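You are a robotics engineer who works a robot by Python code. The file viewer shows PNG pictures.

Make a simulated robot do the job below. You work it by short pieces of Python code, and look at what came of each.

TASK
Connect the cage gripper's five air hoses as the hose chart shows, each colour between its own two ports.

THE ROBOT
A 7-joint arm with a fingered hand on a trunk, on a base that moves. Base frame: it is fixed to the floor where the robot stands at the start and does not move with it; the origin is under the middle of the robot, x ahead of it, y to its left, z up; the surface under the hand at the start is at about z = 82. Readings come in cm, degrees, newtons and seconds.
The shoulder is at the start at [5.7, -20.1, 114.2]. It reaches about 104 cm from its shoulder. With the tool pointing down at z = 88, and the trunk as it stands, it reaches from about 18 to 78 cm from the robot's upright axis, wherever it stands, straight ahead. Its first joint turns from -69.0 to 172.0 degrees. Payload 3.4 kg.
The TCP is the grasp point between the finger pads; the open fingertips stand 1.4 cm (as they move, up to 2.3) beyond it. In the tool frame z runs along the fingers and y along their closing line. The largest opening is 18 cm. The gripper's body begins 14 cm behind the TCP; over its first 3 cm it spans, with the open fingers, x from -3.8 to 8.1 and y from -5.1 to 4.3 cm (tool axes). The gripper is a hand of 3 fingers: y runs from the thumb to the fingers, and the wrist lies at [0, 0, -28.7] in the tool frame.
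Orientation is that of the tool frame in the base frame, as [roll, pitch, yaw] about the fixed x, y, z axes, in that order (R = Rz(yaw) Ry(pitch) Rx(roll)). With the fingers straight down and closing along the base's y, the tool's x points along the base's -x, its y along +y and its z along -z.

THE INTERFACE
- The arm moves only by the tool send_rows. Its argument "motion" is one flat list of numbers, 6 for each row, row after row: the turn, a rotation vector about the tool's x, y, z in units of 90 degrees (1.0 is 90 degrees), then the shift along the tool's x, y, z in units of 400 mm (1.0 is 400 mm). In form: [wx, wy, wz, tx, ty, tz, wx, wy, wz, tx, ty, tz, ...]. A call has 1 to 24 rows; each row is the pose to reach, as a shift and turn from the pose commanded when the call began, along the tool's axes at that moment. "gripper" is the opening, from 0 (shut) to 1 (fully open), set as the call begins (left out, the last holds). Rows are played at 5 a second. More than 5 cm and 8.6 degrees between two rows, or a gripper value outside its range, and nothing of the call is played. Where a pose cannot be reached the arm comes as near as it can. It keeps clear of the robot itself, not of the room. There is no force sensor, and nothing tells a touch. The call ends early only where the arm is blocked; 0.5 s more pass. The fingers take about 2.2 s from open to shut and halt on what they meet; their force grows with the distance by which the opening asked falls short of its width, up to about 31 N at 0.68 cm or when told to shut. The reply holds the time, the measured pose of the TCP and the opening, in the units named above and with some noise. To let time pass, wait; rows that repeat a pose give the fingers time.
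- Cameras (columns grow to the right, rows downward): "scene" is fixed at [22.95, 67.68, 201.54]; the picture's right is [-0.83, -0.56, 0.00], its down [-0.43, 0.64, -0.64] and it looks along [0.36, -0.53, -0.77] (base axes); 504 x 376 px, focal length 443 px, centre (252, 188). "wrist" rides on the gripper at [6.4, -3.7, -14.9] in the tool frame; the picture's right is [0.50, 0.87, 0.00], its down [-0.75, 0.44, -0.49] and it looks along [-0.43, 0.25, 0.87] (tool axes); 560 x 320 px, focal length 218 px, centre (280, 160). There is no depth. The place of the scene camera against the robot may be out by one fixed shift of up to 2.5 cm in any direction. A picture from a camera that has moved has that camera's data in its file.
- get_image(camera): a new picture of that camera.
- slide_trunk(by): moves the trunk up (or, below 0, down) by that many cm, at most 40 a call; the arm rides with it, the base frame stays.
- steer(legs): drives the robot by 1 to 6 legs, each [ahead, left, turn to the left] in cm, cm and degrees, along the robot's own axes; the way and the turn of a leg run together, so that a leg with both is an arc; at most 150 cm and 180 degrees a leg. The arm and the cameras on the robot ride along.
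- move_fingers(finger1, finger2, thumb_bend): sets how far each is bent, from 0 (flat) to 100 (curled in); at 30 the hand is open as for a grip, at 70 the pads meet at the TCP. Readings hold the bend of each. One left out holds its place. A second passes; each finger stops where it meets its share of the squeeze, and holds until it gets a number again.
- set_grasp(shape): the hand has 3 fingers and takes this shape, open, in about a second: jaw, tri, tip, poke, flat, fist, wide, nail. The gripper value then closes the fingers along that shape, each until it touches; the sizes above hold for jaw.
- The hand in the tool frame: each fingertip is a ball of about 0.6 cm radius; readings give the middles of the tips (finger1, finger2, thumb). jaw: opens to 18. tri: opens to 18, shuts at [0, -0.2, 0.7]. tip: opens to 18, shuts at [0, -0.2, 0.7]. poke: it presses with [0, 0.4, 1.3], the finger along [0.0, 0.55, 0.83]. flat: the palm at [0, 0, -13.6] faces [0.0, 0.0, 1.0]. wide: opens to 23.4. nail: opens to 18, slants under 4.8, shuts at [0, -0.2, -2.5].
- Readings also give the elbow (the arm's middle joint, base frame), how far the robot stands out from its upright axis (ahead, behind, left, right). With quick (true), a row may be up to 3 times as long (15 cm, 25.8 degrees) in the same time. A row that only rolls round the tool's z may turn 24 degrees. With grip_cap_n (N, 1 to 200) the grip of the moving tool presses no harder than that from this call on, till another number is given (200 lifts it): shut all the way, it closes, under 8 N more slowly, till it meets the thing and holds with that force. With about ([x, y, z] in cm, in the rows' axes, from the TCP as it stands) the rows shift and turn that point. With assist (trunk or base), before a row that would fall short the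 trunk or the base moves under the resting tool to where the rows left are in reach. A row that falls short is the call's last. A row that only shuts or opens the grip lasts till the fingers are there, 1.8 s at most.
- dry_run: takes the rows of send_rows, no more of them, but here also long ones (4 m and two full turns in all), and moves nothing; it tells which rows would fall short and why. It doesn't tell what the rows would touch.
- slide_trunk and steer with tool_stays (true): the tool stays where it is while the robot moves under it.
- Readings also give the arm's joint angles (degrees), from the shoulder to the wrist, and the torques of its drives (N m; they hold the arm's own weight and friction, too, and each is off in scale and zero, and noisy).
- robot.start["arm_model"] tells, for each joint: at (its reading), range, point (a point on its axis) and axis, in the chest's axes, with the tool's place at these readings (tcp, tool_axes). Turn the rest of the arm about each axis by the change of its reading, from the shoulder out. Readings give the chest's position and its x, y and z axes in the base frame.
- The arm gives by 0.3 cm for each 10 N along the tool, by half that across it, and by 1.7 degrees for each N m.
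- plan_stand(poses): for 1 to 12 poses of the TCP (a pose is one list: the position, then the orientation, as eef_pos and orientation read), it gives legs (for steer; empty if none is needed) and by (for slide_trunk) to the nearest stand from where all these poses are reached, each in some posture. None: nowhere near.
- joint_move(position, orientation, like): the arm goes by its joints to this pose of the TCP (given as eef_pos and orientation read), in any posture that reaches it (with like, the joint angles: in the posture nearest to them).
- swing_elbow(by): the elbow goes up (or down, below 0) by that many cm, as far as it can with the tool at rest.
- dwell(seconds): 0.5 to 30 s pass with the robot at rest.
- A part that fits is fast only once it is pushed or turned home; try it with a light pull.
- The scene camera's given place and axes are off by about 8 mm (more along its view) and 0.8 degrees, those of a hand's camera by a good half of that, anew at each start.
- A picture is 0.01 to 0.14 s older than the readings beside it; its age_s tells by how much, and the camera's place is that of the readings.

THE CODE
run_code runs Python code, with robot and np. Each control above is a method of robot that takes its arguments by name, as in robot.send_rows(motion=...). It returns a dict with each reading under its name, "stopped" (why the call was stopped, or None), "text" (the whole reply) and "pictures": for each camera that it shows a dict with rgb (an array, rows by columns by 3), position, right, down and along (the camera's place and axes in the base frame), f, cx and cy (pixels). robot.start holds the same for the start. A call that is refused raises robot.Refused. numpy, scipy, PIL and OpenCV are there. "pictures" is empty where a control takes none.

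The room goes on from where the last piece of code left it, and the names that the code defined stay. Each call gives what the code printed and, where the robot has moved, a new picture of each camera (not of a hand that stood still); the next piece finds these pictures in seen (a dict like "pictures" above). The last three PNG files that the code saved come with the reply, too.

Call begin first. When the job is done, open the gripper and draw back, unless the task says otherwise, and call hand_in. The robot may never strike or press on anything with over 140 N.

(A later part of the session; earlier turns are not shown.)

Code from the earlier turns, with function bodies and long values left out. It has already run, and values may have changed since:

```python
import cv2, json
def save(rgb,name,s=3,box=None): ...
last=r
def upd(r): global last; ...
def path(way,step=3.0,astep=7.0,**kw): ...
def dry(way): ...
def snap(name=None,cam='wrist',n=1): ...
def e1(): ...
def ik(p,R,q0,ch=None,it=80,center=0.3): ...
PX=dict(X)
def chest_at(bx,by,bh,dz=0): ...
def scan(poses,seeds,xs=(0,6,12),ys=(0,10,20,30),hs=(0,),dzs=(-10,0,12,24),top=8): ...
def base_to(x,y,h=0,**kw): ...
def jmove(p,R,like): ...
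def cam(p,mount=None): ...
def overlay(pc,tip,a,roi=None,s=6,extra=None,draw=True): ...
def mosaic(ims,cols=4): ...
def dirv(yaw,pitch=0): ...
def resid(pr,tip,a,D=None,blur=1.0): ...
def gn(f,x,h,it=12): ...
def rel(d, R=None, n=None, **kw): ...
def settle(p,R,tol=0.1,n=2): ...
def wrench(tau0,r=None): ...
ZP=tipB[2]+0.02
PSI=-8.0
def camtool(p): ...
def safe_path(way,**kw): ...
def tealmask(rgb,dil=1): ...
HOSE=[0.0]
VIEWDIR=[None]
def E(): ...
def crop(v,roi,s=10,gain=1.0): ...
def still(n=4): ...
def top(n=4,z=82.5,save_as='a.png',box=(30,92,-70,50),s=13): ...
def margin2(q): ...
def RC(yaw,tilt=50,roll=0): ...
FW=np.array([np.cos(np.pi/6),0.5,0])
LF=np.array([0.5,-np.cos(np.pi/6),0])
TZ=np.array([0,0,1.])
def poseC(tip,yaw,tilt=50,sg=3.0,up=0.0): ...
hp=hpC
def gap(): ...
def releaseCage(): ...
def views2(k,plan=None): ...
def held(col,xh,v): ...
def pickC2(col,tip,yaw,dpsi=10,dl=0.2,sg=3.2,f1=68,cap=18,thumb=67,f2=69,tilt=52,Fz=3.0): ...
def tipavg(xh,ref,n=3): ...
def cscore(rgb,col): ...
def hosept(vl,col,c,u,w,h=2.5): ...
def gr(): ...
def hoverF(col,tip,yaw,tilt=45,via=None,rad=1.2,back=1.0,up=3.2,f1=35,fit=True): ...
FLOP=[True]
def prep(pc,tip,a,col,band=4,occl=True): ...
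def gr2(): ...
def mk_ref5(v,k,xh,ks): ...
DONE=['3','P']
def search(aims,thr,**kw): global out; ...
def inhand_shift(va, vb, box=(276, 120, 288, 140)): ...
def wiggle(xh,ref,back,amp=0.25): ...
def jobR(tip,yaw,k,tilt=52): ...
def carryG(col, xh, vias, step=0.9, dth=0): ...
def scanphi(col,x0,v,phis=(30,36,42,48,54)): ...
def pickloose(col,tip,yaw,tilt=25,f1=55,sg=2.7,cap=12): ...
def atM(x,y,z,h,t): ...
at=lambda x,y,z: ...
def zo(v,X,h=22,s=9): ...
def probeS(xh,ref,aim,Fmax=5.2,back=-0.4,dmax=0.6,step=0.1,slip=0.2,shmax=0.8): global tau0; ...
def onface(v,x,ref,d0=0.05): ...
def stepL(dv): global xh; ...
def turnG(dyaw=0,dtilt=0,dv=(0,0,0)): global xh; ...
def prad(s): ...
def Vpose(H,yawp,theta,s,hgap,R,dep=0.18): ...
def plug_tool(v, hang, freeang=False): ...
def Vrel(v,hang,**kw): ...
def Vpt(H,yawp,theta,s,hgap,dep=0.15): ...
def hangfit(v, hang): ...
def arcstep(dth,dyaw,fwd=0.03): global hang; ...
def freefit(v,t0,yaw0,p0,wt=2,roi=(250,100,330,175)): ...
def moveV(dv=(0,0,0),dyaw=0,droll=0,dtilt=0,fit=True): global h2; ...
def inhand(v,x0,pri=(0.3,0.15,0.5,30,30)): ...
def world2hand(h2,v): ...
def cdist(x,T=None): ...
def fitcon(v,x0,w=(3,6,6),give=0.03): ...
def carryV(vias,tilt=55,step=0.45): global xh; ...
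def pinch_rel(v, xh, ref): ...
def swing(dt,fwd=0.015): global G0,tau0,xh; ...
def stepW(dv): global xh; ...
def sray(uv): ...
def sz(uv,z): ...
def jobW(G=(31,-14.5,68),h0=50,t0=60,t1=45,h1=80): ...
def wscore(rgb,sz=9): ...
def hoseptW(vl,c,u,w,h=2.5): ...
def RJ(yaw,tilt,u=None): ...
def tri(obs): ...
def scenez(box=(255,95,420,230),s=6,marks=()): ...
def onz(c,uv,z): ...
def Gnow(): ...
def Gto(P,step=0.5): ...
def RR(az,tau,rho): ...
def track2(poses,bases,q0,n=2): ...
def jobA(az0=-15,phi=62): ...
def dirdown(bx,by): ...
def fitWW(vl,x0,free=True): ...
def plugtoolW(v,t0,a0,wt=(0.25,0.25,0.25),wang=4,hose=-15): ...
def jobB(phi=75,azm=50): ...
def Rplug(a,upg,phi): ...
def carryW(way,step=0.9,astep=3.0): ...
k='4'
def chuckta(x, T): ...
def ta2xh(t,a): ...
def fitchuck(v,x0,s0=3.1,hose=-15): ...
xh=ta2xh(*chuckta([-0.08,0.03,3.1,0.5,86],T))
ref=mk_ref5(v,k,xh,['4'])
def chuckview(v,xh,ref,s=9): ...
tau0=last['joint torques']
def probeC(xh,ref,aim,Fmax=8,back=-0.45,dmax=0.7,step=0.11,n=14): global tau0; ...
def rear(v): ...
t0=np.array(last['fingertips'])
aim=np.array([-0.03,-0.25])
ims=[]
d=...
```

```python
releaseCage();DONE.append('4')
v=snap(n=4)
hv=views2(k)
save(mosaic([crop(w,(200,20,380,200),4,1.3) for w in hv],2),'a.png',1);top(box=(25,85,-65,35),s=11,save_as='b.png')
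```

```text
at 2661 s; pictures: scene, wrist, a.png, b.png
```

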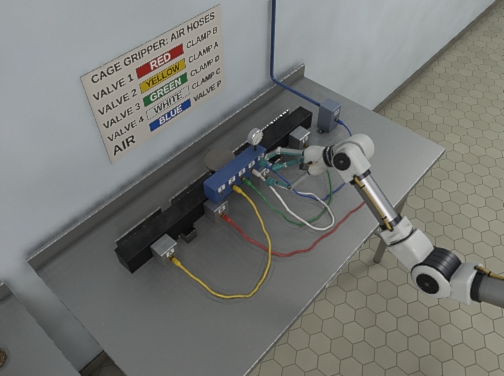

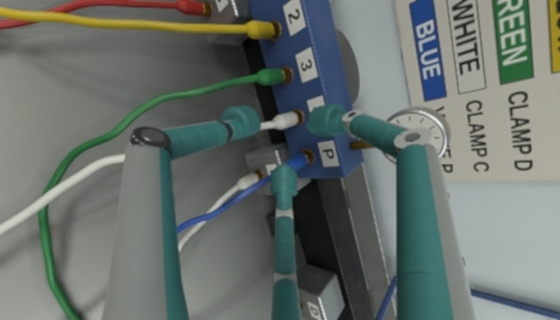

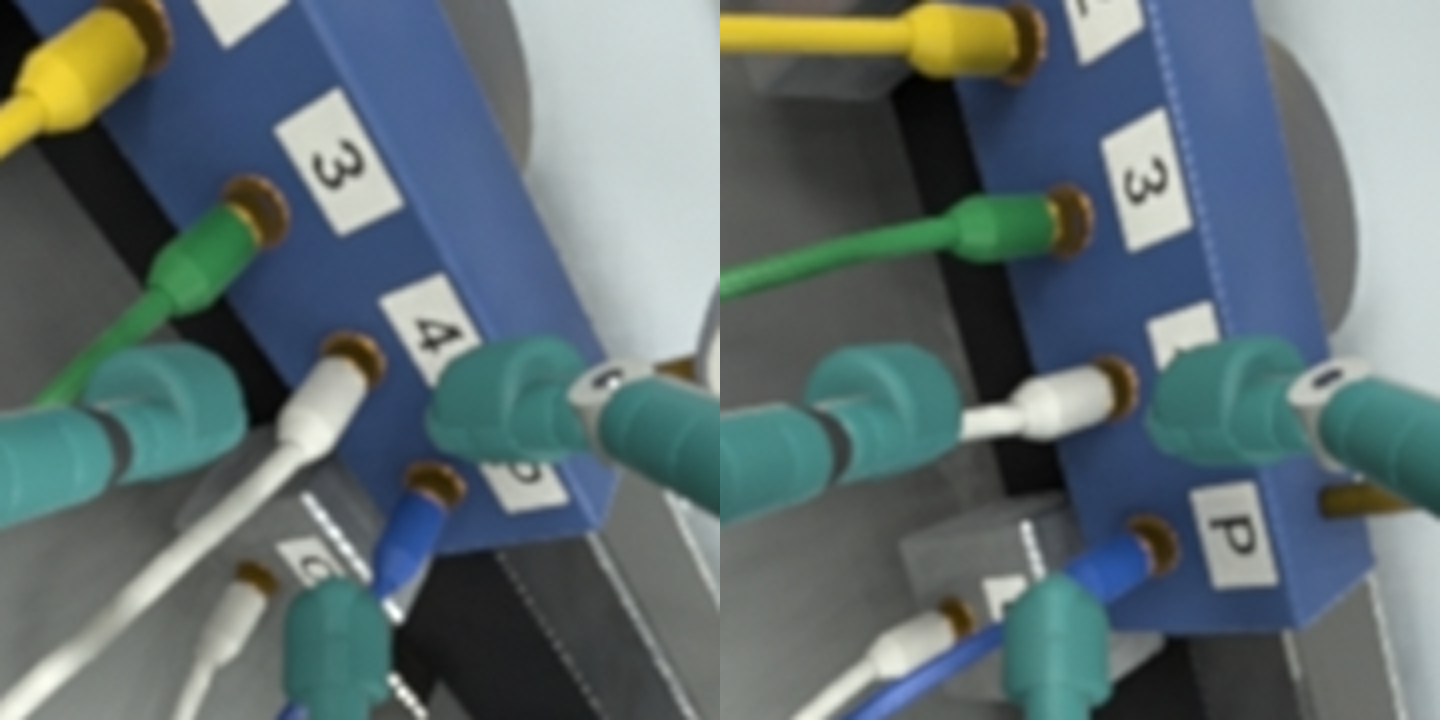

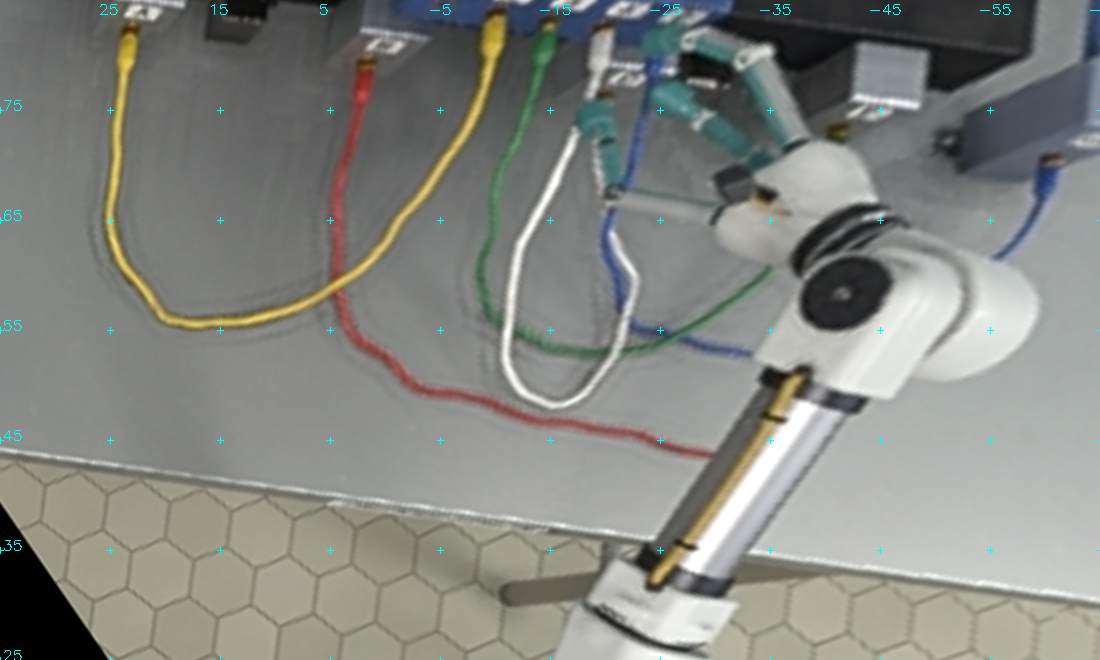

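```python
col='red';k='1'
tipR=np.array([43.3,-37.5,ZP]);yawR=-93
p,R=poseC(tipR,yawR,52)
def jobD():
    W=[(np.array([58,-18,105.]),RC(-20,48)),(p+[0,0,12],R),(p,R),(p+[0,0,3],R),((36,-30,86),RC(-108,45)),((29,-24,83),RC(-120,30)),((27,-21,77),RC(-120,20))]
    return [(np.array(a,float),b) for a,b in W]
print(dry(jobD()))
res=scan(jobD(),[last['joint angles'],[38,12,34,57,-52,-58,115]],xs=(-23,-13,-3),ys=(21,32,44),dzs=(0,6),top=6)
if res: [print(q_.round()) for q_ in res[0][2]]
```

```text
every row is in reach
fingertips at the last pose, as now bent (base frame): [[25.6, -23.6, 77.2], [25.5, -19.0, 75.8], [29.7, -21.4, 75.8]]
21 (-13, 44, 0, 6) [ 49.88  16.6   30.47  58.05 -54.69 -75.37 116.94] [ 61.06  -2.11  81.95  75.06 -72.1  -74.47 110.91] [ 19.61  11.56 102.76] [ 24.19  22.34 105.53]
21 (-13, 44, 0, 6) [ 50.8   15.49  32.86  57.79 -57.08 -74.08 116.15] [ 61.08  -2.11  81.98  75.05 -72.13 -74.45 110.91] [ 20.09  12.15 103.03] [ 24.19  22.34 105.54]
20 (-13, 44, 0, 0) [ 54.38  16.95  30.18  60.8  -55.6  -79.24 111.41] [ 67.42  -2.73  82.51  79.66 -77.28 -76.83 106.39] [21.3  11.35 99.1 ] [ 26.26  22.75 103.24]
20 (-13, 44, 0, 0) [ 56.47  14.48  35.27  60.26 -60.79 -76.28 109.75] [ 67.45  -2.73  82.55  79.65 -77.31 -76.8  106.39] [22.31 12.69 99.79] [ 26.27  22.75 103.26]
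19 (-3, 44, 0, 6) [ 34.18  18.51  30.11  81.42 -42.92 -84.03 109.36] [ 58.99  -3.45  87.16  90.33 -66.66 -74.13  95.54] [22.05 10.38 96.4 ] [ 33.29  23.21 104.11]
19 (-3, 44, 0, 6) [ 34.76  17.82  31.    81.28 -43.86 -83.38 108.7 ] [ 58.99  -3.45  87.17  90.33 -66.67 -74.13  95.53] [22.4  10.77 96.47] [ 33.29  23.21 104.11]
[ 43.  25.  18.  90.  12. -87.  57.]
[ 50.  17.  30.  58. -55. -75. 117.]
[ 47.  14.  39.  45. -65. -62. 129.]
[ 50.  12.  44.  49. -68. -62. 124.]
[ 52.   6.  54.  59. -74. -73. 125.]
[ 58.  -1.  70.  72. -75. -78. 119.]
[ 61.  -2.  82.  75. -72. -74. 111.]
at 2661 s; pictures: scene, wrist
```

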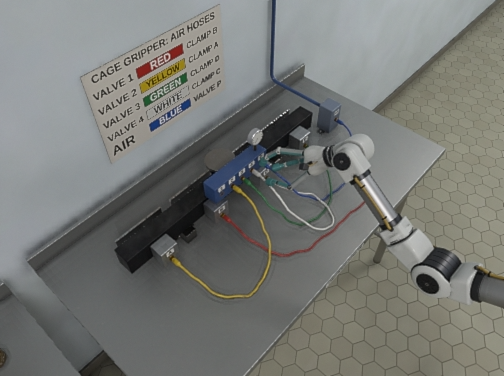

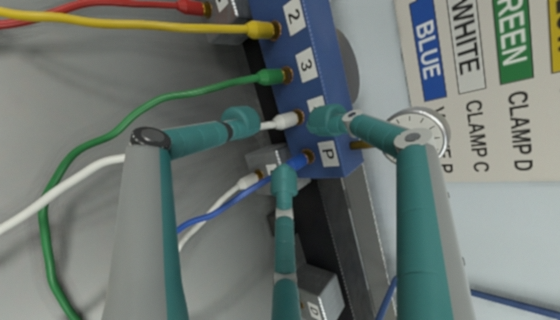

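```python
safe_path([(np.array([63,-14,104.]),RC(0,50)),(np.array([50,-28,104.]),RC(-20,48))],step=2,astep=5)
base_to(-13,42);print(last['stopped'],last['robot x, y, heading'],last['eef_pos'])
FLOP[0]=False
tip,yaw=hoverF(col,tipR,yawR,tilt=52,via=[(np.array([50,-20,100.]),RC(-55,48))],f1=60,rad=2.0,back=1.0,up=2.8);print(tip,yaw,last['joint angles'])
```

```text
None [-12.24, 41.59, 1.2] [60.25, -8.54, 103.47]
plug [ 42.85 -36.93  82.69 -94.77  -0.12] score 0.29 from guess [-0.45  0.57 -0.  ]
[ 42.85 -36.93  82.69] -94.76695877243532 [43.6, 14.8, 28.1, 64.5, -52.8, -78.8, 119.8]
at 2678 s; pictures: scene, wrist, b.png
```

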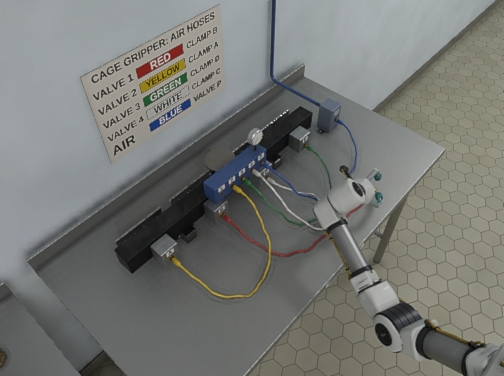

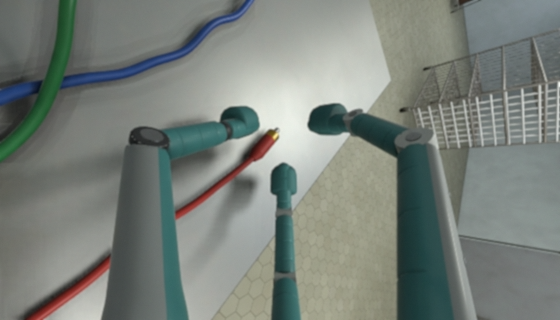

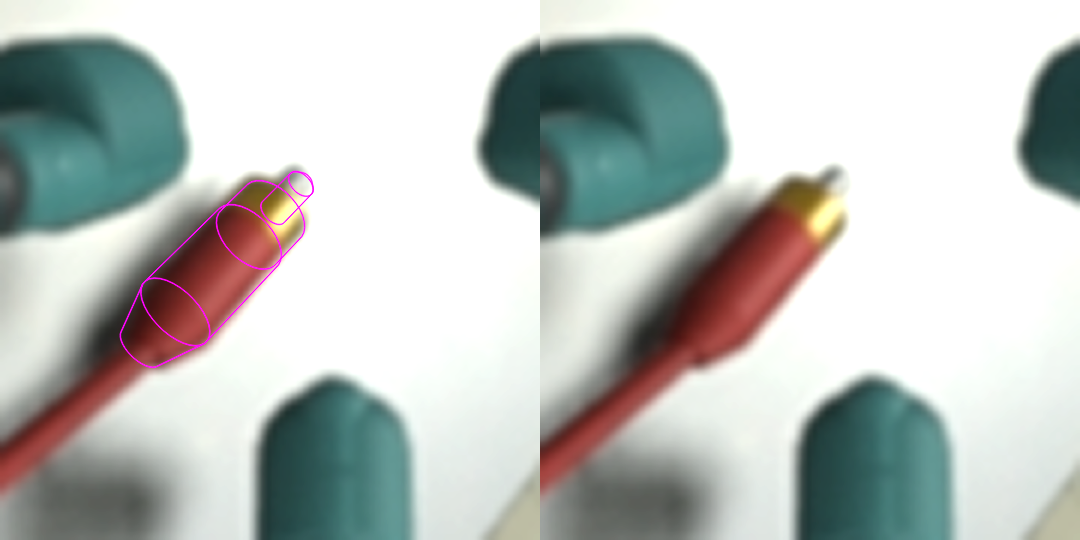

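```python
xh=pickC2(col,tip,yaw,dpsi=-3,dl=0,f1=69,sg=3.0,f2=68,thumb=68,Fz=3.0);print(xh,last['fingertips'])
```

```text
tips z [83.98 82.58 82.63] F [ 1.8 -1.4  3.2] off (fwd,left) [0.03 0.01] [[0.76, 0.46, 0.79], [-1.55, 0.83, 0.73], [-0.02, -1.71, 0.72]]
 [43.02, -33.79, 83.8] [69.0, 67.0, 67.0] [[0.79, 0.5, 0.77], [-1.13, 0.51, 0.66], [-0.01, -1.31, 0.68]] 0.46 F [ 3.09 -2.37  1.83]
 [42.99, -33.78, 84.12] [69.0, 67.0, 67.0] [[0.79, 0.5, 0.77], [-1.25, 0.47, 0.73], [-0.01, -1.31, 0.68]] 0.45 F [ 0.54 -0.57 -0.36]
 [42.85, -33.74, 85.03] [69.0, 67.0, 67.0] [[0.79, 0.5, 0.77], [-1.25, 0.47, 0.73], [-0.01, -1.31, 0.68]] 0.45 F [ 1.32 -1.78 -0.58]
hand [ -0.12  -0.07   3.    -5.66  71.05 -11.69] (mid 0.05 -0.04) res 0.128 | world tip [ 42.44 -36.58  82.91] yaw -97.8 pitch -18.9
gap 2.17 [0.005, 0.004]
[ -0.12  -0.07   3.    -5.66  71.05 -11.69] [[0.79, 0.5, 0.77], [-1.25, 0.47, 0.73], [-0.01, -1.31, 0.68]]
at 2692 s; pictures: scene, wrist, a.png
```

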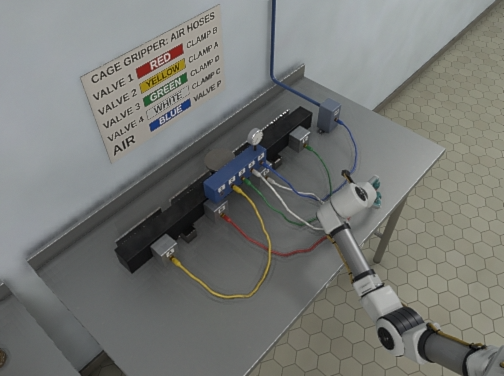

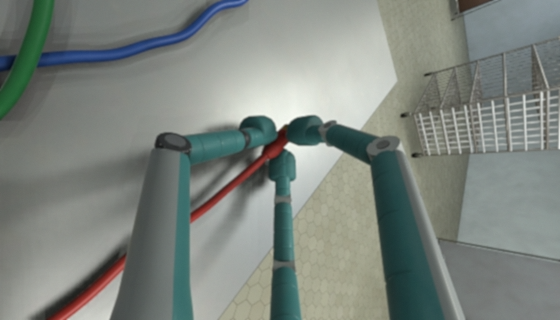

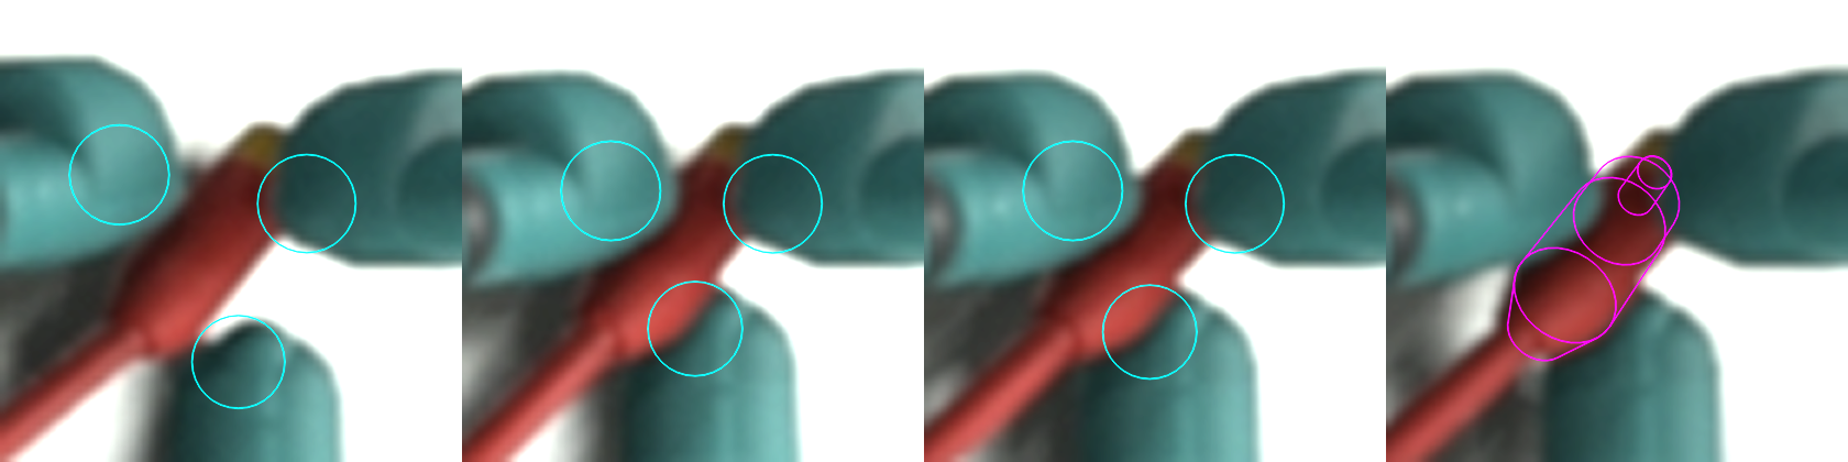

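```python
xh=np.array([0.05,-0.05,3.1,-4,52,-10]);ims=[]
way=[((37,-30.5,85.5),RC(-106,46)),((31,-26,85),RC(-116,36)),((26.5,-22,81.5),RC(-124,24)),((25,-18.5,76),RC(-128,14)),((25.5,-16.5,72.5),RC(-130,6))]
print(dry([(np.array(a,float),b) for a,b in way]))
for a,b in way:
    safe_path([(np.array(a,float),b)],step=0.8,astep=2.5);v=snap(n=2);ims.append(crop(v,(245,105,315,185),4,1.2));print(a,'gap %.2f'%gap(),'held %.2f'%held(col,xh,v),last['joint angles'])
    if held(col,xh,v)<0.4: break
save(mosaic(ims,5),'a.png',1)
```

```text
every row is in reach
fingertips at the last pose, as now bent (base frame): [[25.1, -17.3, 71.9], [25.4, -15.3, 71.8], [27.0, -16.8, 71.8]]
(37, -30.5, 85.5) gap 2.17 held 1.57 [43.3, 12.4, 32.1, 69.7, -55.0, -90.3, 123.2]
(31, -26, 85) gap 2.17 held 1.59 [43.2, 8.6, 38.7, 80.4, -54.8, -100.5, 121.4]
(26.5, -22, 81.5) gap 2.17 held 1.38 [46.3, 2.8, 51.6, 87.8, -56.6, -103.3, 118.4]
(25, -18.5, 76) gap 2.17 held 1.17 [48.1, -1.2, 61.7, 91.0, -53.8, -101.8, 117.1]
(25.5, -16.5, 72.5) gap 2.17 held 1.17 [49.0, -1.9, 67.1, 90.7, -48.5, -101.9, 117.6]
at 2703 s; pictures: scene, wrist, a.png
```

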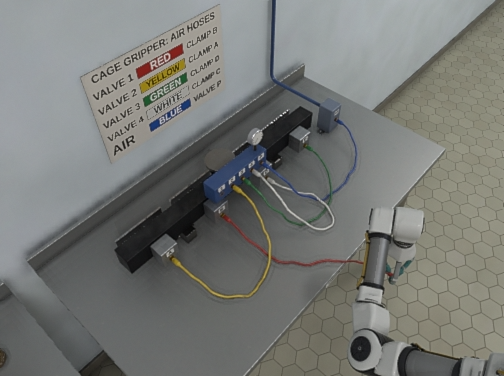

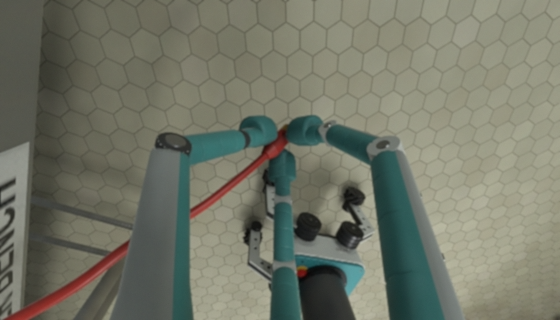

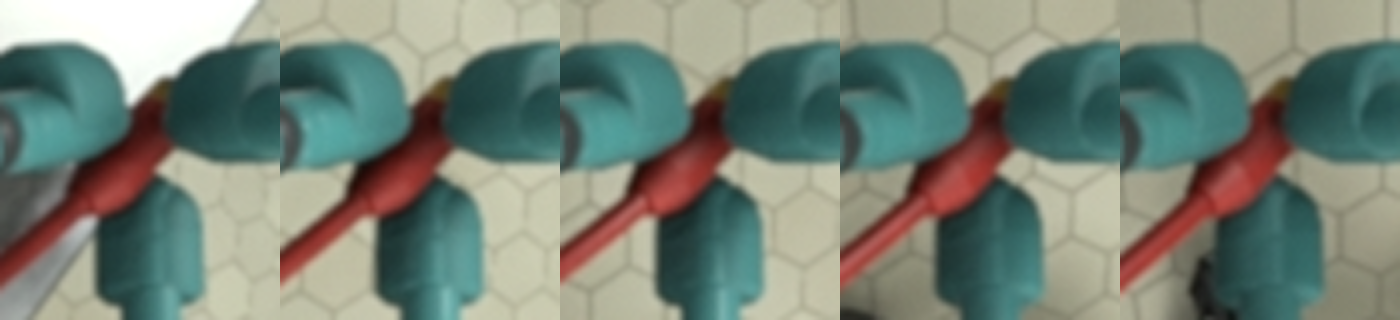

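```python
safe_path([(np.array([26.5,-15,69.5]),RC(-130,2))],step=0.7,astep=2.5)
upd(robot.move_fingers(finger1=62,finger2=62,thumb_bend=62));upd(robot.dwell(seconds=1.5))
safe_path([(np.array([23,-18,74.]),RC(-130,6)),(np.array([22,-19,82.]),RC(-125,14))],step=1.0);upd(robot.dwell(seconds=1.5))
w1=snap(n=4);sv=snap(cam='scene',n=5);print(last['joint angles'])
```

```text
[57.8, -2.2, 68.3, 97.9, -64.1, -100.0, 101.6]
at 2713 s; pictures: scene, wrist
```

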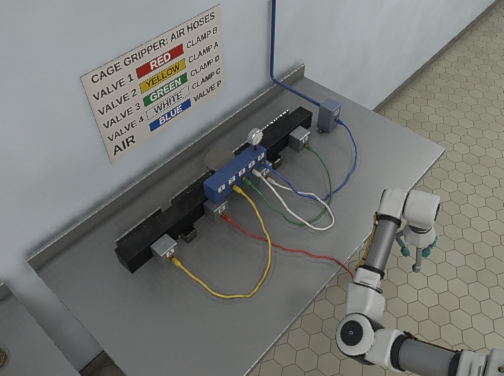

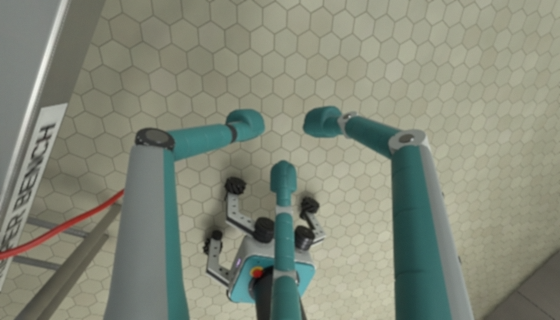

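```python
safe_path([(np.array([27,-22,92.]),RC(-105,35)),(np.array([33,-22,98.]),RC(-80,42))],step=2,astep=5)
base_to(-22.5,32);print(last['stopped'],last['robot x, y, heading'],last['eef_pos'])
q_,e=ik(np.array([27,-16,92.]),RR(-5,40,180),np.array([-30,50,10,122,30,-60,-85.]),chest_at(*last['robot x, y, heading']),it=80);print(q_,e,margin2(q_))
jmove(np.array([27,-16,92.]),RR(-5,40,180),q_);print(last['stopped'],last['joint angles'])
upd(robot.send_rows(motion=[0]*6,gripper=0.3))
safe_path([(np.array([24,-14,82.]),RR(-5,38,180)),(np.array([24,-13,74.]),RR(-5,36,180))],step=2,astep=5);upd(robot.dwell(seconds=1));w1=snap(n=4);sv=snap(cam='scene',n=6);print(last['joint angles'])
for z in (80,77,74,71,68,66,64,62): print(hosept([w1,sv],'red',[32,-9,z],[1,0,0],[0,1,0],h=7))
```

```text
None [-22.8, 32.37, 1.5] [22.99, -30.14, 98.43]
[-24.65  53.62  33.14 135.51  48.36 -75.47 -92.69] 2.597778215573015e-14 8.48568903788427
None [-24.2, 55.1, 31.9, 137.6, 47.0, -76.9, -89.8]
[-27.5, 42.9, 12.4, 128.7, 27.0, -62.4, -92.7]
(array([36.3 , -4.75, 80.  ]), np.float64(0.159843545882449))
(array([34.85, -5.35, 77.  ]), np.float64(0.17998878086829037))
(array([33.8, -5.8, 74. ]), np.float64(0.16439889774329156))
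(array([26.2 , -9.25, 71.  ]), np.float64(0.045940983972037))
(array([32.15, -5.7 , 68.  ]), np.float64(0.16826145661557937))
(array([31.75, -5.75, 66.  ]), np.float64(0.153608940784318))
(array([31.35, -5.85, 64.  ]), np.float64(0.19075087363751578))
(array([31.05, -6.  , 62.  ]), np.float64(0.3113266679381691))
at 2727 s; pictures: scene, wrist
```

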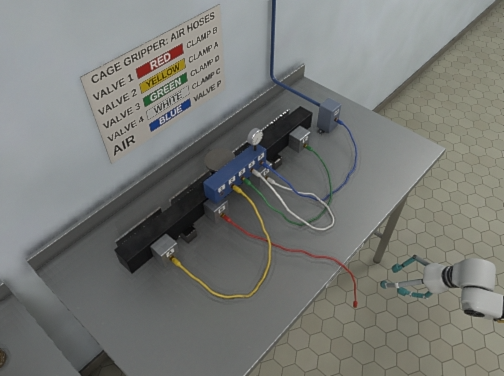

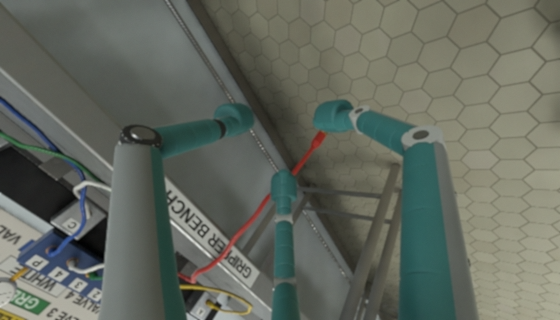

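```python
P0=np.array([31.1,-6.0,62.0]);VW=[]
for dp,R in [((-6,0,3),RR(0,45,180)),((-5,-3,3.5),RR(15,30,175)),((-3.2,0,3.5),RR(0,15,180))]:
    safe_path([(P0+dp,R)],step=1.2,astep=3);VW.append(snap(n=4));print(last['joint angles'])
def fitRW(vl,x0):
    n=len(vl);pcs=[cam(v) for v in vl];x=np.r_[x0,-15*np.ones(n),np.zeros(3*n)]
    def each(x,i):
        a=dirdown(x[3],x[4]);t=x[:3]+x[5+n+3*i:8+n+3*i];VIEWDIR[0]=(t-pcs[i]['position'])/np.linalg.norm(t-pcs[i]['position']);HOSE[0]=x[5+i];return t,a
    def f(x): return np.concatenate([resid(prs[i],*each(x,i)) for i in range(n)]+[x[5:5+n]/100,x[5+n:]*6])
    for b in (14,10,7,5,4):
        prs=[prep(pcs[i],*each(x,i),col,band=b) for i in range(n)];x,r=gn(f,x,[.05]*3+[.7,.7]+[2]*n+[.03]*(3*n))
    ims=[np.clip(overlay(pcs[i],*each(x,i),s=7)*1.2,0,255).astype(np.uint8) for i in range(n)];HOSE[0]=0;VIEWDIR[0]=None
    return x,ims
def redblob(v):
    S=cscore(v['rgb'],'red');M=cv2.morphologyEx((S>0.15).astype(np.uint8),cv2.MORPH_OPEN,cv2.getStructuringElement(cv2.MORPH_ELLIPSE,(10,10)));M[:80]=0;M[190:]=0;M[:,:230]=0;M[:,330:]=0
    yy,xx=np.nonzero(M);return xx.mean(),yy.mean()
c0=tri([(cam(v),redblob(v)) for v in VW]);print(c0)
x,ims=fitRW(VW,np.r_[c0-[0,0,2.9],0,0]);print(x);save(mosaic(ims,3),'a.png',1)
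```

```text
[-25.3, 29.2, 0.5, 118.1, 10.3, -43.4, -98.6]
[-18.9, 51.8, -2.3, 115.9, 40.3, -53.0, -105.2]
[2.9, 48.1, -17.6, 113.0, 37.0, -79.6, -89.8]
[31.34 -5.9  61.78]
[31.62 -5.72 58.44 -3.89 -2.8  -0.01 -1.26 -2.96  0.08  0.01  0.04 -0.04  0.11  0.08 -0.03 -0.12 -0.1 ]
at 2733 s; pictures: scene, wrist, a.png
```

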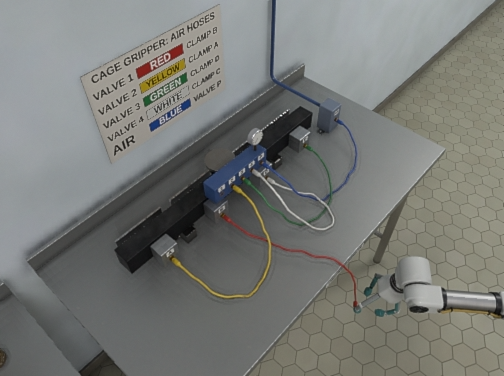

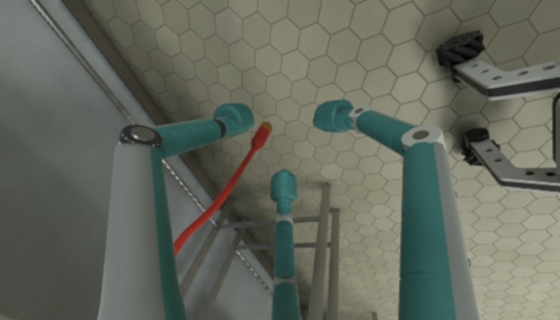

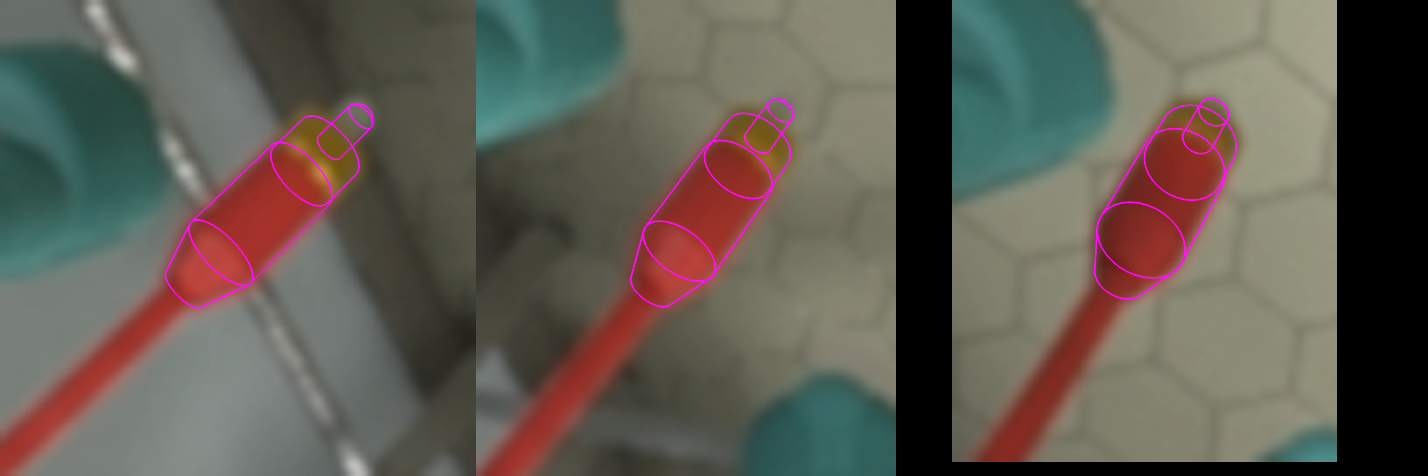

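```python
PHI=72;xT=np.array([0.0,0.58,3.3,0,PHI,0])
aW=dirdown(x[3],x[4]);tW=x[:3].copy()
RG=Rplug(aW,-dirv(0),PHI);pG=tW-RG@hp(xT)[0]
def plugtoolR(v,t0,a0):
    pc=cam(v);ray=t0-a0*2.5-pc['position'];ray/=np.linalg.norm(ray);b1=np.cross(a0,ray);b1/=np.linalg.norm(b1);b2=np.cross(ray,b1);n2=np.cross(a0,b1)
    def ta(x):
        a=a0+np.radians(x[2])*b1+np.radians(x[3])*n2;a/=np.linalg.norm(a);t=t0-a0*2.2+x[0]*b1+x[1]*b2+a*2.2;VIEWDIR[0]=ray;HOSE[0]=x[4];return t,a
    x=np.zeros(5)
    for b in (8,6,4):
        pr=prep(pc,*ta(x),col,band=b);x,r=gn(lambda x:np.r_[resid(pr,*ta(x)),x[2:4]*0.15,x[4]/100],x,[.03,.03,.7,.7,2])
    t,a=ta(x);im=np.clip(overlay(pc,t,a,(250,100,315,170),s=6)*1.2,0,255).astype(np.uint8);HOSE[0]=0;VIEWDIR[0]=None
    return t,a,world2hand(np.r_[t,np.degrees(np.arctan2(a[1],a[0])),np.degrees(np.arcsin(a[2]))],v),im
upd(robot.send_rows(motion=[0]*6,gripper=0.2,grip_cap_n=14))
upv=RG@(FW*np.sin(np.radians(PHI))-TZ*np.cos(np.radians(PHI)));lfv=RG@LF;ims=[]
for off in (2.6,1.3,0.0):
    pp=pG+off*upv;safe_path([(pp,RG)],step=0.5,astep=3);print(settle(pp,RG,n=2));upd(robot.dwell(seconds=0.5));v=snap(n=4)
    t,a,xx,im=plugtoolR(v,tW,aW);print(t-tW,xx,cdist(xx));ims.append(im)
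print(last['fingertips'],last['joint angles']);save(mosaic(ims,3),'a.png',1.2)
```

```text
[0.   0.07 0.01]
[0.07 0.19 0.02] [ 0.04 -1.95  3.35 -2.32 74.1   0.  ] (array([3.85, 1.37, 1.24]), array([2.63, 3.39, 3.65]))
[-0.08  0.11  0.01]
[-0.03 -0.02 -0.03] [ 0.14 -0.73  3.34  0.04 72.75  0.  ] (array([2.61, 1.06, 0.71]), array([2.55, 3.48, 3.57]))
[-0.01  0.05 -0.08]
[-0.02  0.05  0.01] [-0.02  0.58  3.19 -0.01 71.83  0.  ] (array([1.28, 1.17, 1.12]), array([2.35, 3.33, 3.43]))
[[2.22, 1.22, 0.59], [-2.12, 1.24, 0.78], [-0.04, -2.39, 0.69]] [10.7, 42.9, -24.0, 103.1, 32.3, -78.9, -91.9]
at 2743 s; pictures: scene, wrist, a.png
```

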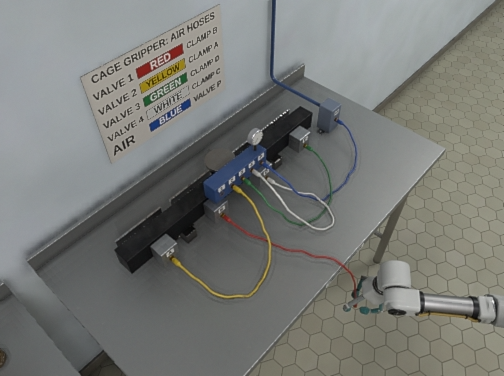

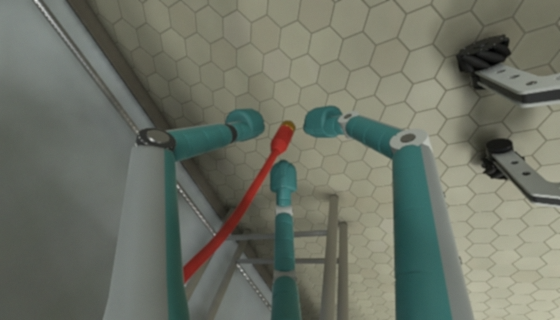

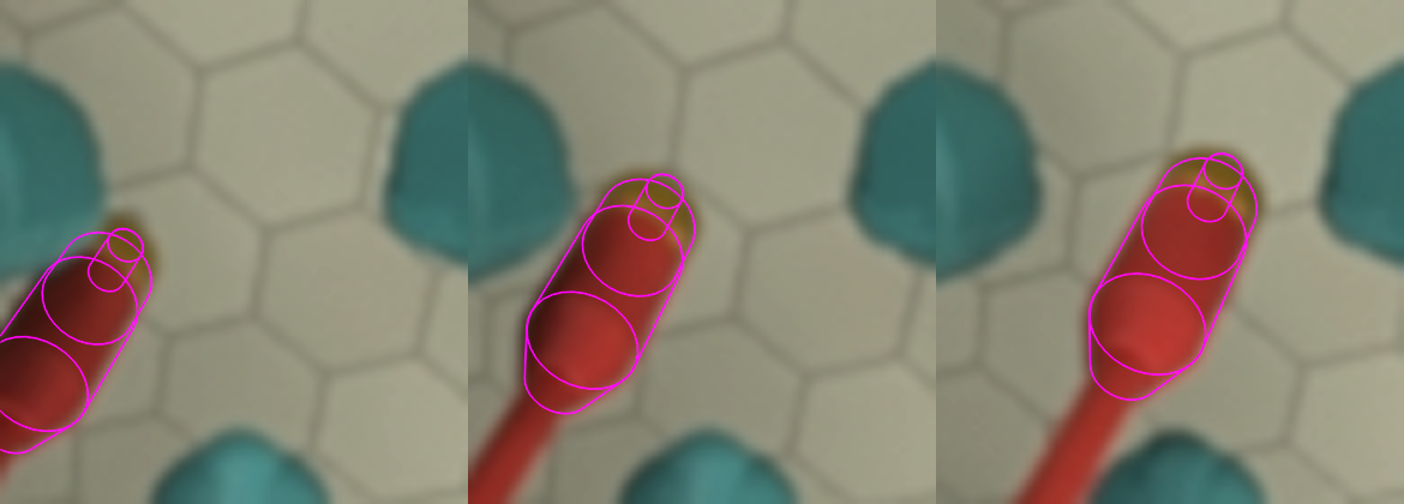

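```python
vpre=snap(n=6);xpre=xx.copy()
upd(robot.send_rows(motion=[0]*12,gripper=0.11));upd(robot.dwell(seconds=0.5));v1=snap(n=4);print(last['fingertips'])
upd(robot.send_rows(motion=[0]*18,gripper=0.03,grip_cap_n=14));upd(robot.dwell(seconds=1.0));print(last['bend'],last['fingertips'],last['grip_width'],still(3))
vgrip=snap(n=6)
def fitchuckR(v,x0,s0=3.05):
    pc=camtool(v);T=np.array(v['tips']);x=np.r_[x0[:5],x0[5] if len(x0)>5 else -10.]
    VIEWDIR[0]=np.array([0,0,1.])-pc['position'];VIEWDIR[0]/=np.linalg.norm(VIEWDIR[0])
    def f(x):
        HOSE[0]=x[5];return np.r_[resid(pr,*chuckta(x,T)),x[:2]*3,(x[2]-s0)*3,x[5]/100]
    for b in (7,5,4):
        HOSE[0]=x[5];pr=prep(pc,*chuckta(x,T),col,band=b);x,r=gn(f,x,[.03,.03,.04,.7,.7,2])
    HOSE[0]=0;VIEWDIR[0]=None
    return x,ta2xh(*chuckta(x,T)),r[:-4].std()
xc,xh,c=fitchuckR(vgrip,[0,0,3.05,0,84]);print(xc,xh,c,hp(xh)[0])
ims=[np.clip(overlay(camtool(w),*hp(x_),(255,110,305,165),s=9,draw=d)*1.25,0,255).astype(np.uint8) for w,x_,d in ((vpre,xpre,True),(vgrip,xh,True),(vgrip,xh,False))]
save(mosaic(ims,4),'a.png',1)
```

```text
[[1.45, 0.77, 0.7], [-1.4, 0.85, 0.79], [-0.04, -1.67, 0.67]]
[68.0, 69.0, 67.0] [[0.99, 0.53, 0.67], [-0.85, 0.55, 0.59], [-0.06, -0.97, 0.62]] 1.32 [0.004, 0.004]
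[-0.28  0.02  3.16  1.61 77.8  -5.47] [-0.3   0.73  3.2   1.61 77.8   0.  ] 0.13055010129743136 [0.53 0.55 3.72]
at 2747 s; pictures: scene, wrist, a.png
```

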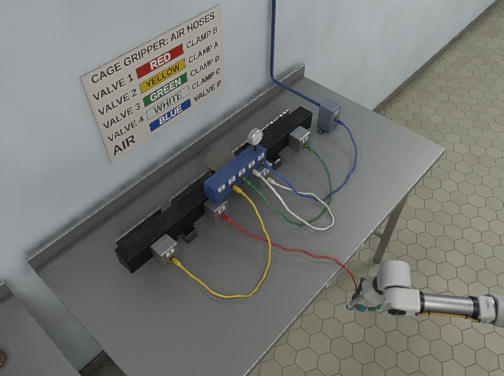

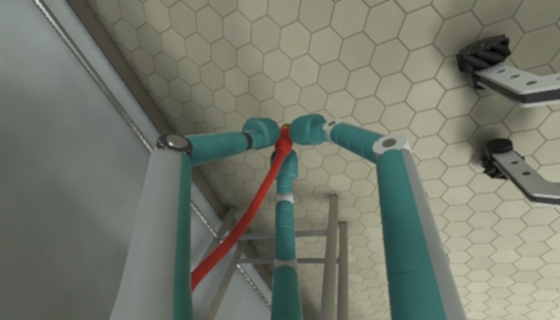

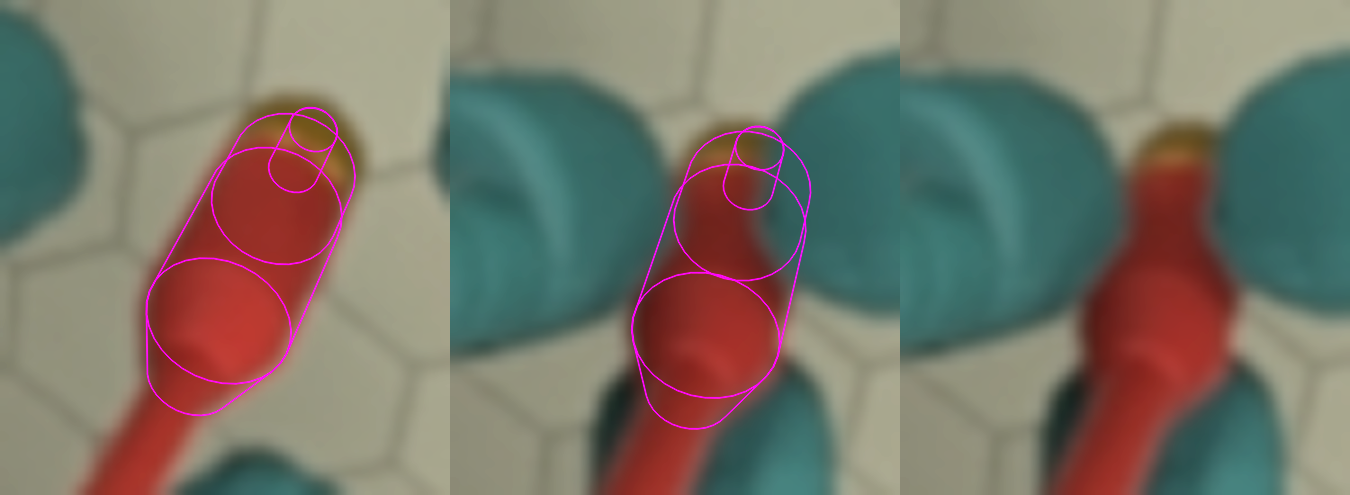

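```python
def carryW(way,step=0.9,astep=3.0):
    t=dry([(np.array(p,float),R) for p,R in way])
    if not t.startswith('every'): print(t);raise RuntimeError('reach')
    for p_,R_ in way:
        path([(np.array(p_,float),R_)],step=step,astep=astep);v=snap(n=3);ims.append(crop(v,(255,105,305,175),4,1.2))
        T=np.array(last['fingertips']);b=v['rgb'][141:150,279:286].mean((0,1))
        print(np.round(p_,1),T.ravel(),'w %.2f'%last['grip_width'],b.round(),last['joint angles'])
        if last['grip_width']<0.95 or b[0]<1.5*b[1]: break
    save(mosaic(ims,7),'a.png',1)
ims=[];o=np.array([1.8,12.3,0])
carryW([(o+(27.5,-16,64.5),RR(12,18,168)),(o+(26,-12,68.5),RR(25,24,150)),(o+(25.5,-8.5,73),RR(38,31,130)),(o+(26,-5,77.5),RR(48,38,110)),(o+(27.5,-2,82),RR(51,45,88)),(o+(30.5,1,87),RR(53,52,65))])
save(scenez((220,190,400,340),5),'b.png',1)
```

```text
[29.3 -3.7 64.5] [ 0.94  0.62  0.57 -0.85  0.55  0.59 -0.06 -0.97  0.62] w 1.37 [113.  36.  30.] [2.7, 45.9, -17.4, 111.7, 37.4, -75.1, -90.3]
[27.8  0.3 68.5] [ 0.94  0.62  0.57 -0.85  0.45  0.75 -0.06 -0.97  0.62] w 1.37 [106.  33.  28.] [-3.4, 45.1, -11.1, 120.7, 39.8, -74.1, -85.0]
[27.3  3.8 73. ] [ 0.94  0.62  0.57 -0.85  0.45  0.75 -0.06 -0.97  0.62] w 1.37 [80. 25. 20.] [-6.5, 43.1, -3.5, 126.4, 48.0, -74.0, -79.4]
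[27.8  7.3 77.5] [ 0.94  0.62  0.57 -0.85  0.45  0.75  0.1  -1.1   0.54] w 1.32 [82. 26. 21.] [-4.9, 41.1, 1.6, 128.7, 57.9, -75.6, -70.9]
[29.3 10.3 82. ] [ 0.94  0.62  0.57 -0.85  0.45  0.75  0.1  -1.1   0.54] w 1.32 [80. 27. 22.] [-1.4, 36.1, 5.3, 130.9, 61.9, -79.3, -51.6]
[32.3 13.3 87. ] [ 0.94  0.62  0.57 -0.85  0.45  0.75  0.1  -1.1   0.54] w 1.32 [87. 29. 25.] [5.4, 30.8, 6.8, 129.5, 65.8, -81.7, -31.3]
at 2758 s; pictures: scene, wrist, a.png, b.png
```

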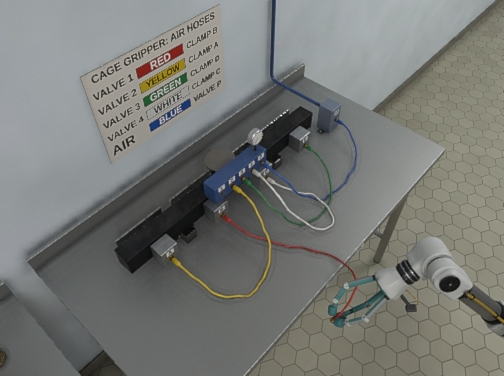

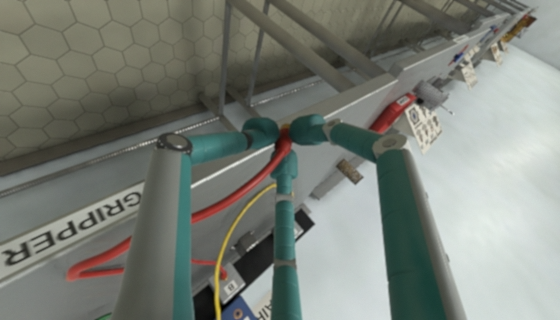

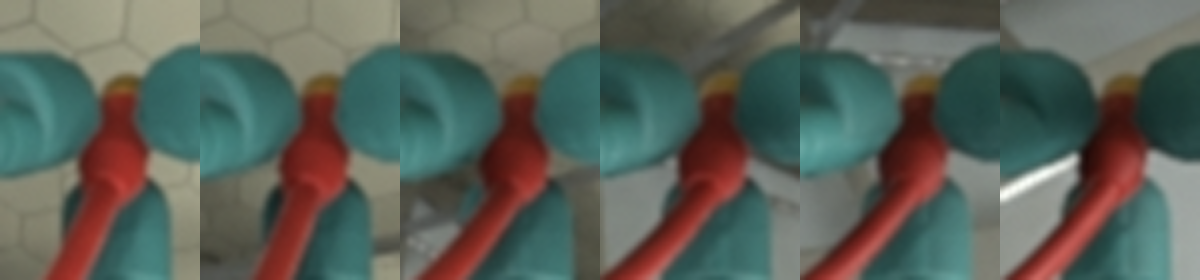

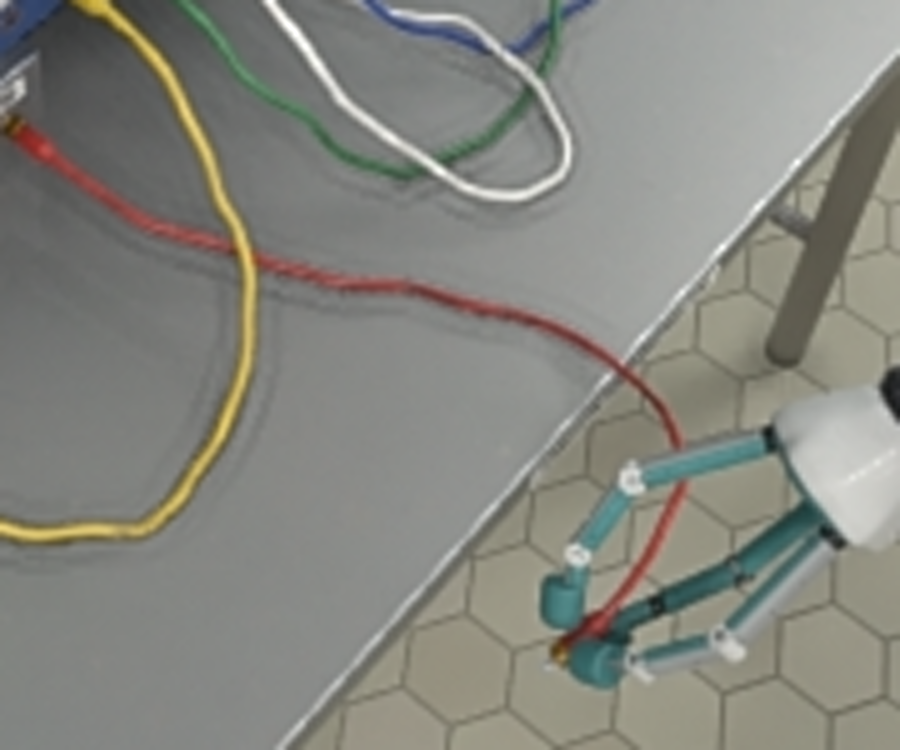

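```python
import inspect
o=np.array([1.8,12.3,0]);ims=[]
carryW([(o+(35,4,91),RR(50,58,45)),(o+(41,5,94),RR(43,63,27)),(o+(47,3.5,96.5),RR(32,67,14))])
```

```text
[36.8 16.3 91. ] [ 1.    0.57  0.55 -0.85  0.45  0.75  0.1  -1.1   0.54] w 1.32 [56. 19. 16.] [12.4, 23.6, 4.6, 128.4, 60.0, -82.7, -8.2]
[42.8 17.3 94. ] [ 0.88  0.49  0.53 -0.85  0.45  0.75  0.1  -1.1   0.54] w 1.32 [128.  51.  47.] [18.8, 15.0, 3.8, 123.5, 50.5, -80.6, 11.1]
[48.8 15.8 96.5] [ 1.    0.47  0.57 -0.85  0.45  0.75  0.1  -1.1   0.54] w 1.32 [130.  49.  44.] [23.6, 8.0, 3.8, 118.9, 37.4, -76.7, 26.0]
at 2765 s; pictures: scene, wrist, a.png
```

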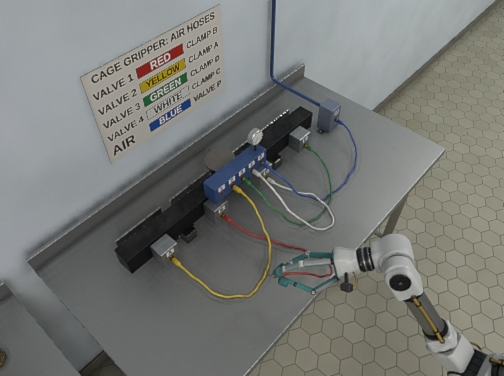

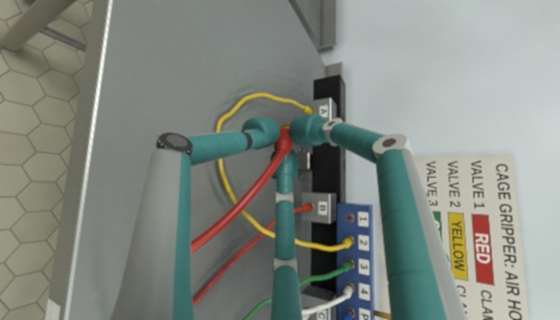

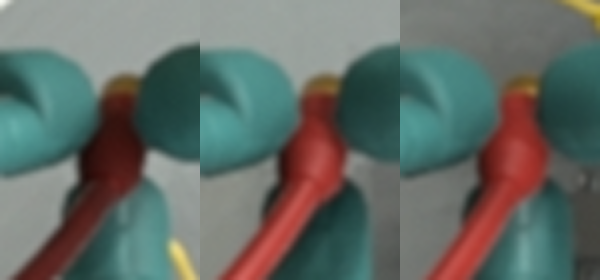

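```python
carryW([(o+(53,0,97.5),RR(17,71,5)),(o+(59,-5,97),RR(3,74,0)),(PX['1']-10.5*e1()+[0,0,1],RC(PSI,77))])
v=snap(n=6)
xc,xh,sd=fitchuckR(v,[-0.28,0.02,3.16,1.6,77.8]);print(xc,xh,sd,hp(xh))
T=np.array(v['tips'])
xhw=ta2xh(*chuckta([-0.08,0.03,3.1,0.5,86],T));print(xhw,hp(xhw))
pc=camtool(v)
a=overlay(pc,*hp(xh),(262,108,306,160),s=9);b=overlay(pc,*hp(xhw),(262,108,306,160),s=9);c=overlay(pc,*hp(xhw),(262,108,306,160),s=9,draw=False)
save(mosaic([np.clip(i*1.4,0,255).astype(np.uint8) for i in (a,b,c)],3),'b.png',1)
```

```text
[54.8 12.3 97.5] [ 0.9   0.53  0.53 -0.85  0.45  0.75  0.1  -1.1   0.54] w 1.31 [132.  46.  41.] [27.4, -1.3, 4.6, 112.0, 18.3, -67.4, 37.7]
[60.8  7.3 97. ] [ 0.9   0.53  0.53 -0.85  0.45  0.75  0.1  -1.1   0.54] w 1.33 [124.  41.  36.] [32.9, -8.1, 9.0, 99.1, 2.2, -53.9, 46.1]
[67.6  4.  96.4] [ 0.9   0.53  0.53 -0.85  0.45  0.75  0.1  -1.1   0.54] w 1.33 [113.  36.  31.] [42.1, -12.3, 15.2, 79.7, -13.7, -37.4, 53.5]
[-0.22  0.15  2.99  1.4  77.92 -7.59] [-0.16  0.84  3.03  1.4  77.92  0.  ] 0.1674320071835727 (array([0.65, 0.47, 3.53]), array([0.19, 0.08, 0.98]))
[-0.02  0.72  3.01  0.5  86.    0.  ] (array([0.24, 0.13, 3.7 ]), array([0.06, 0.03, 1.  ]))
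at 2773 s; pictures: scene, wrist, a.png, b.png
```

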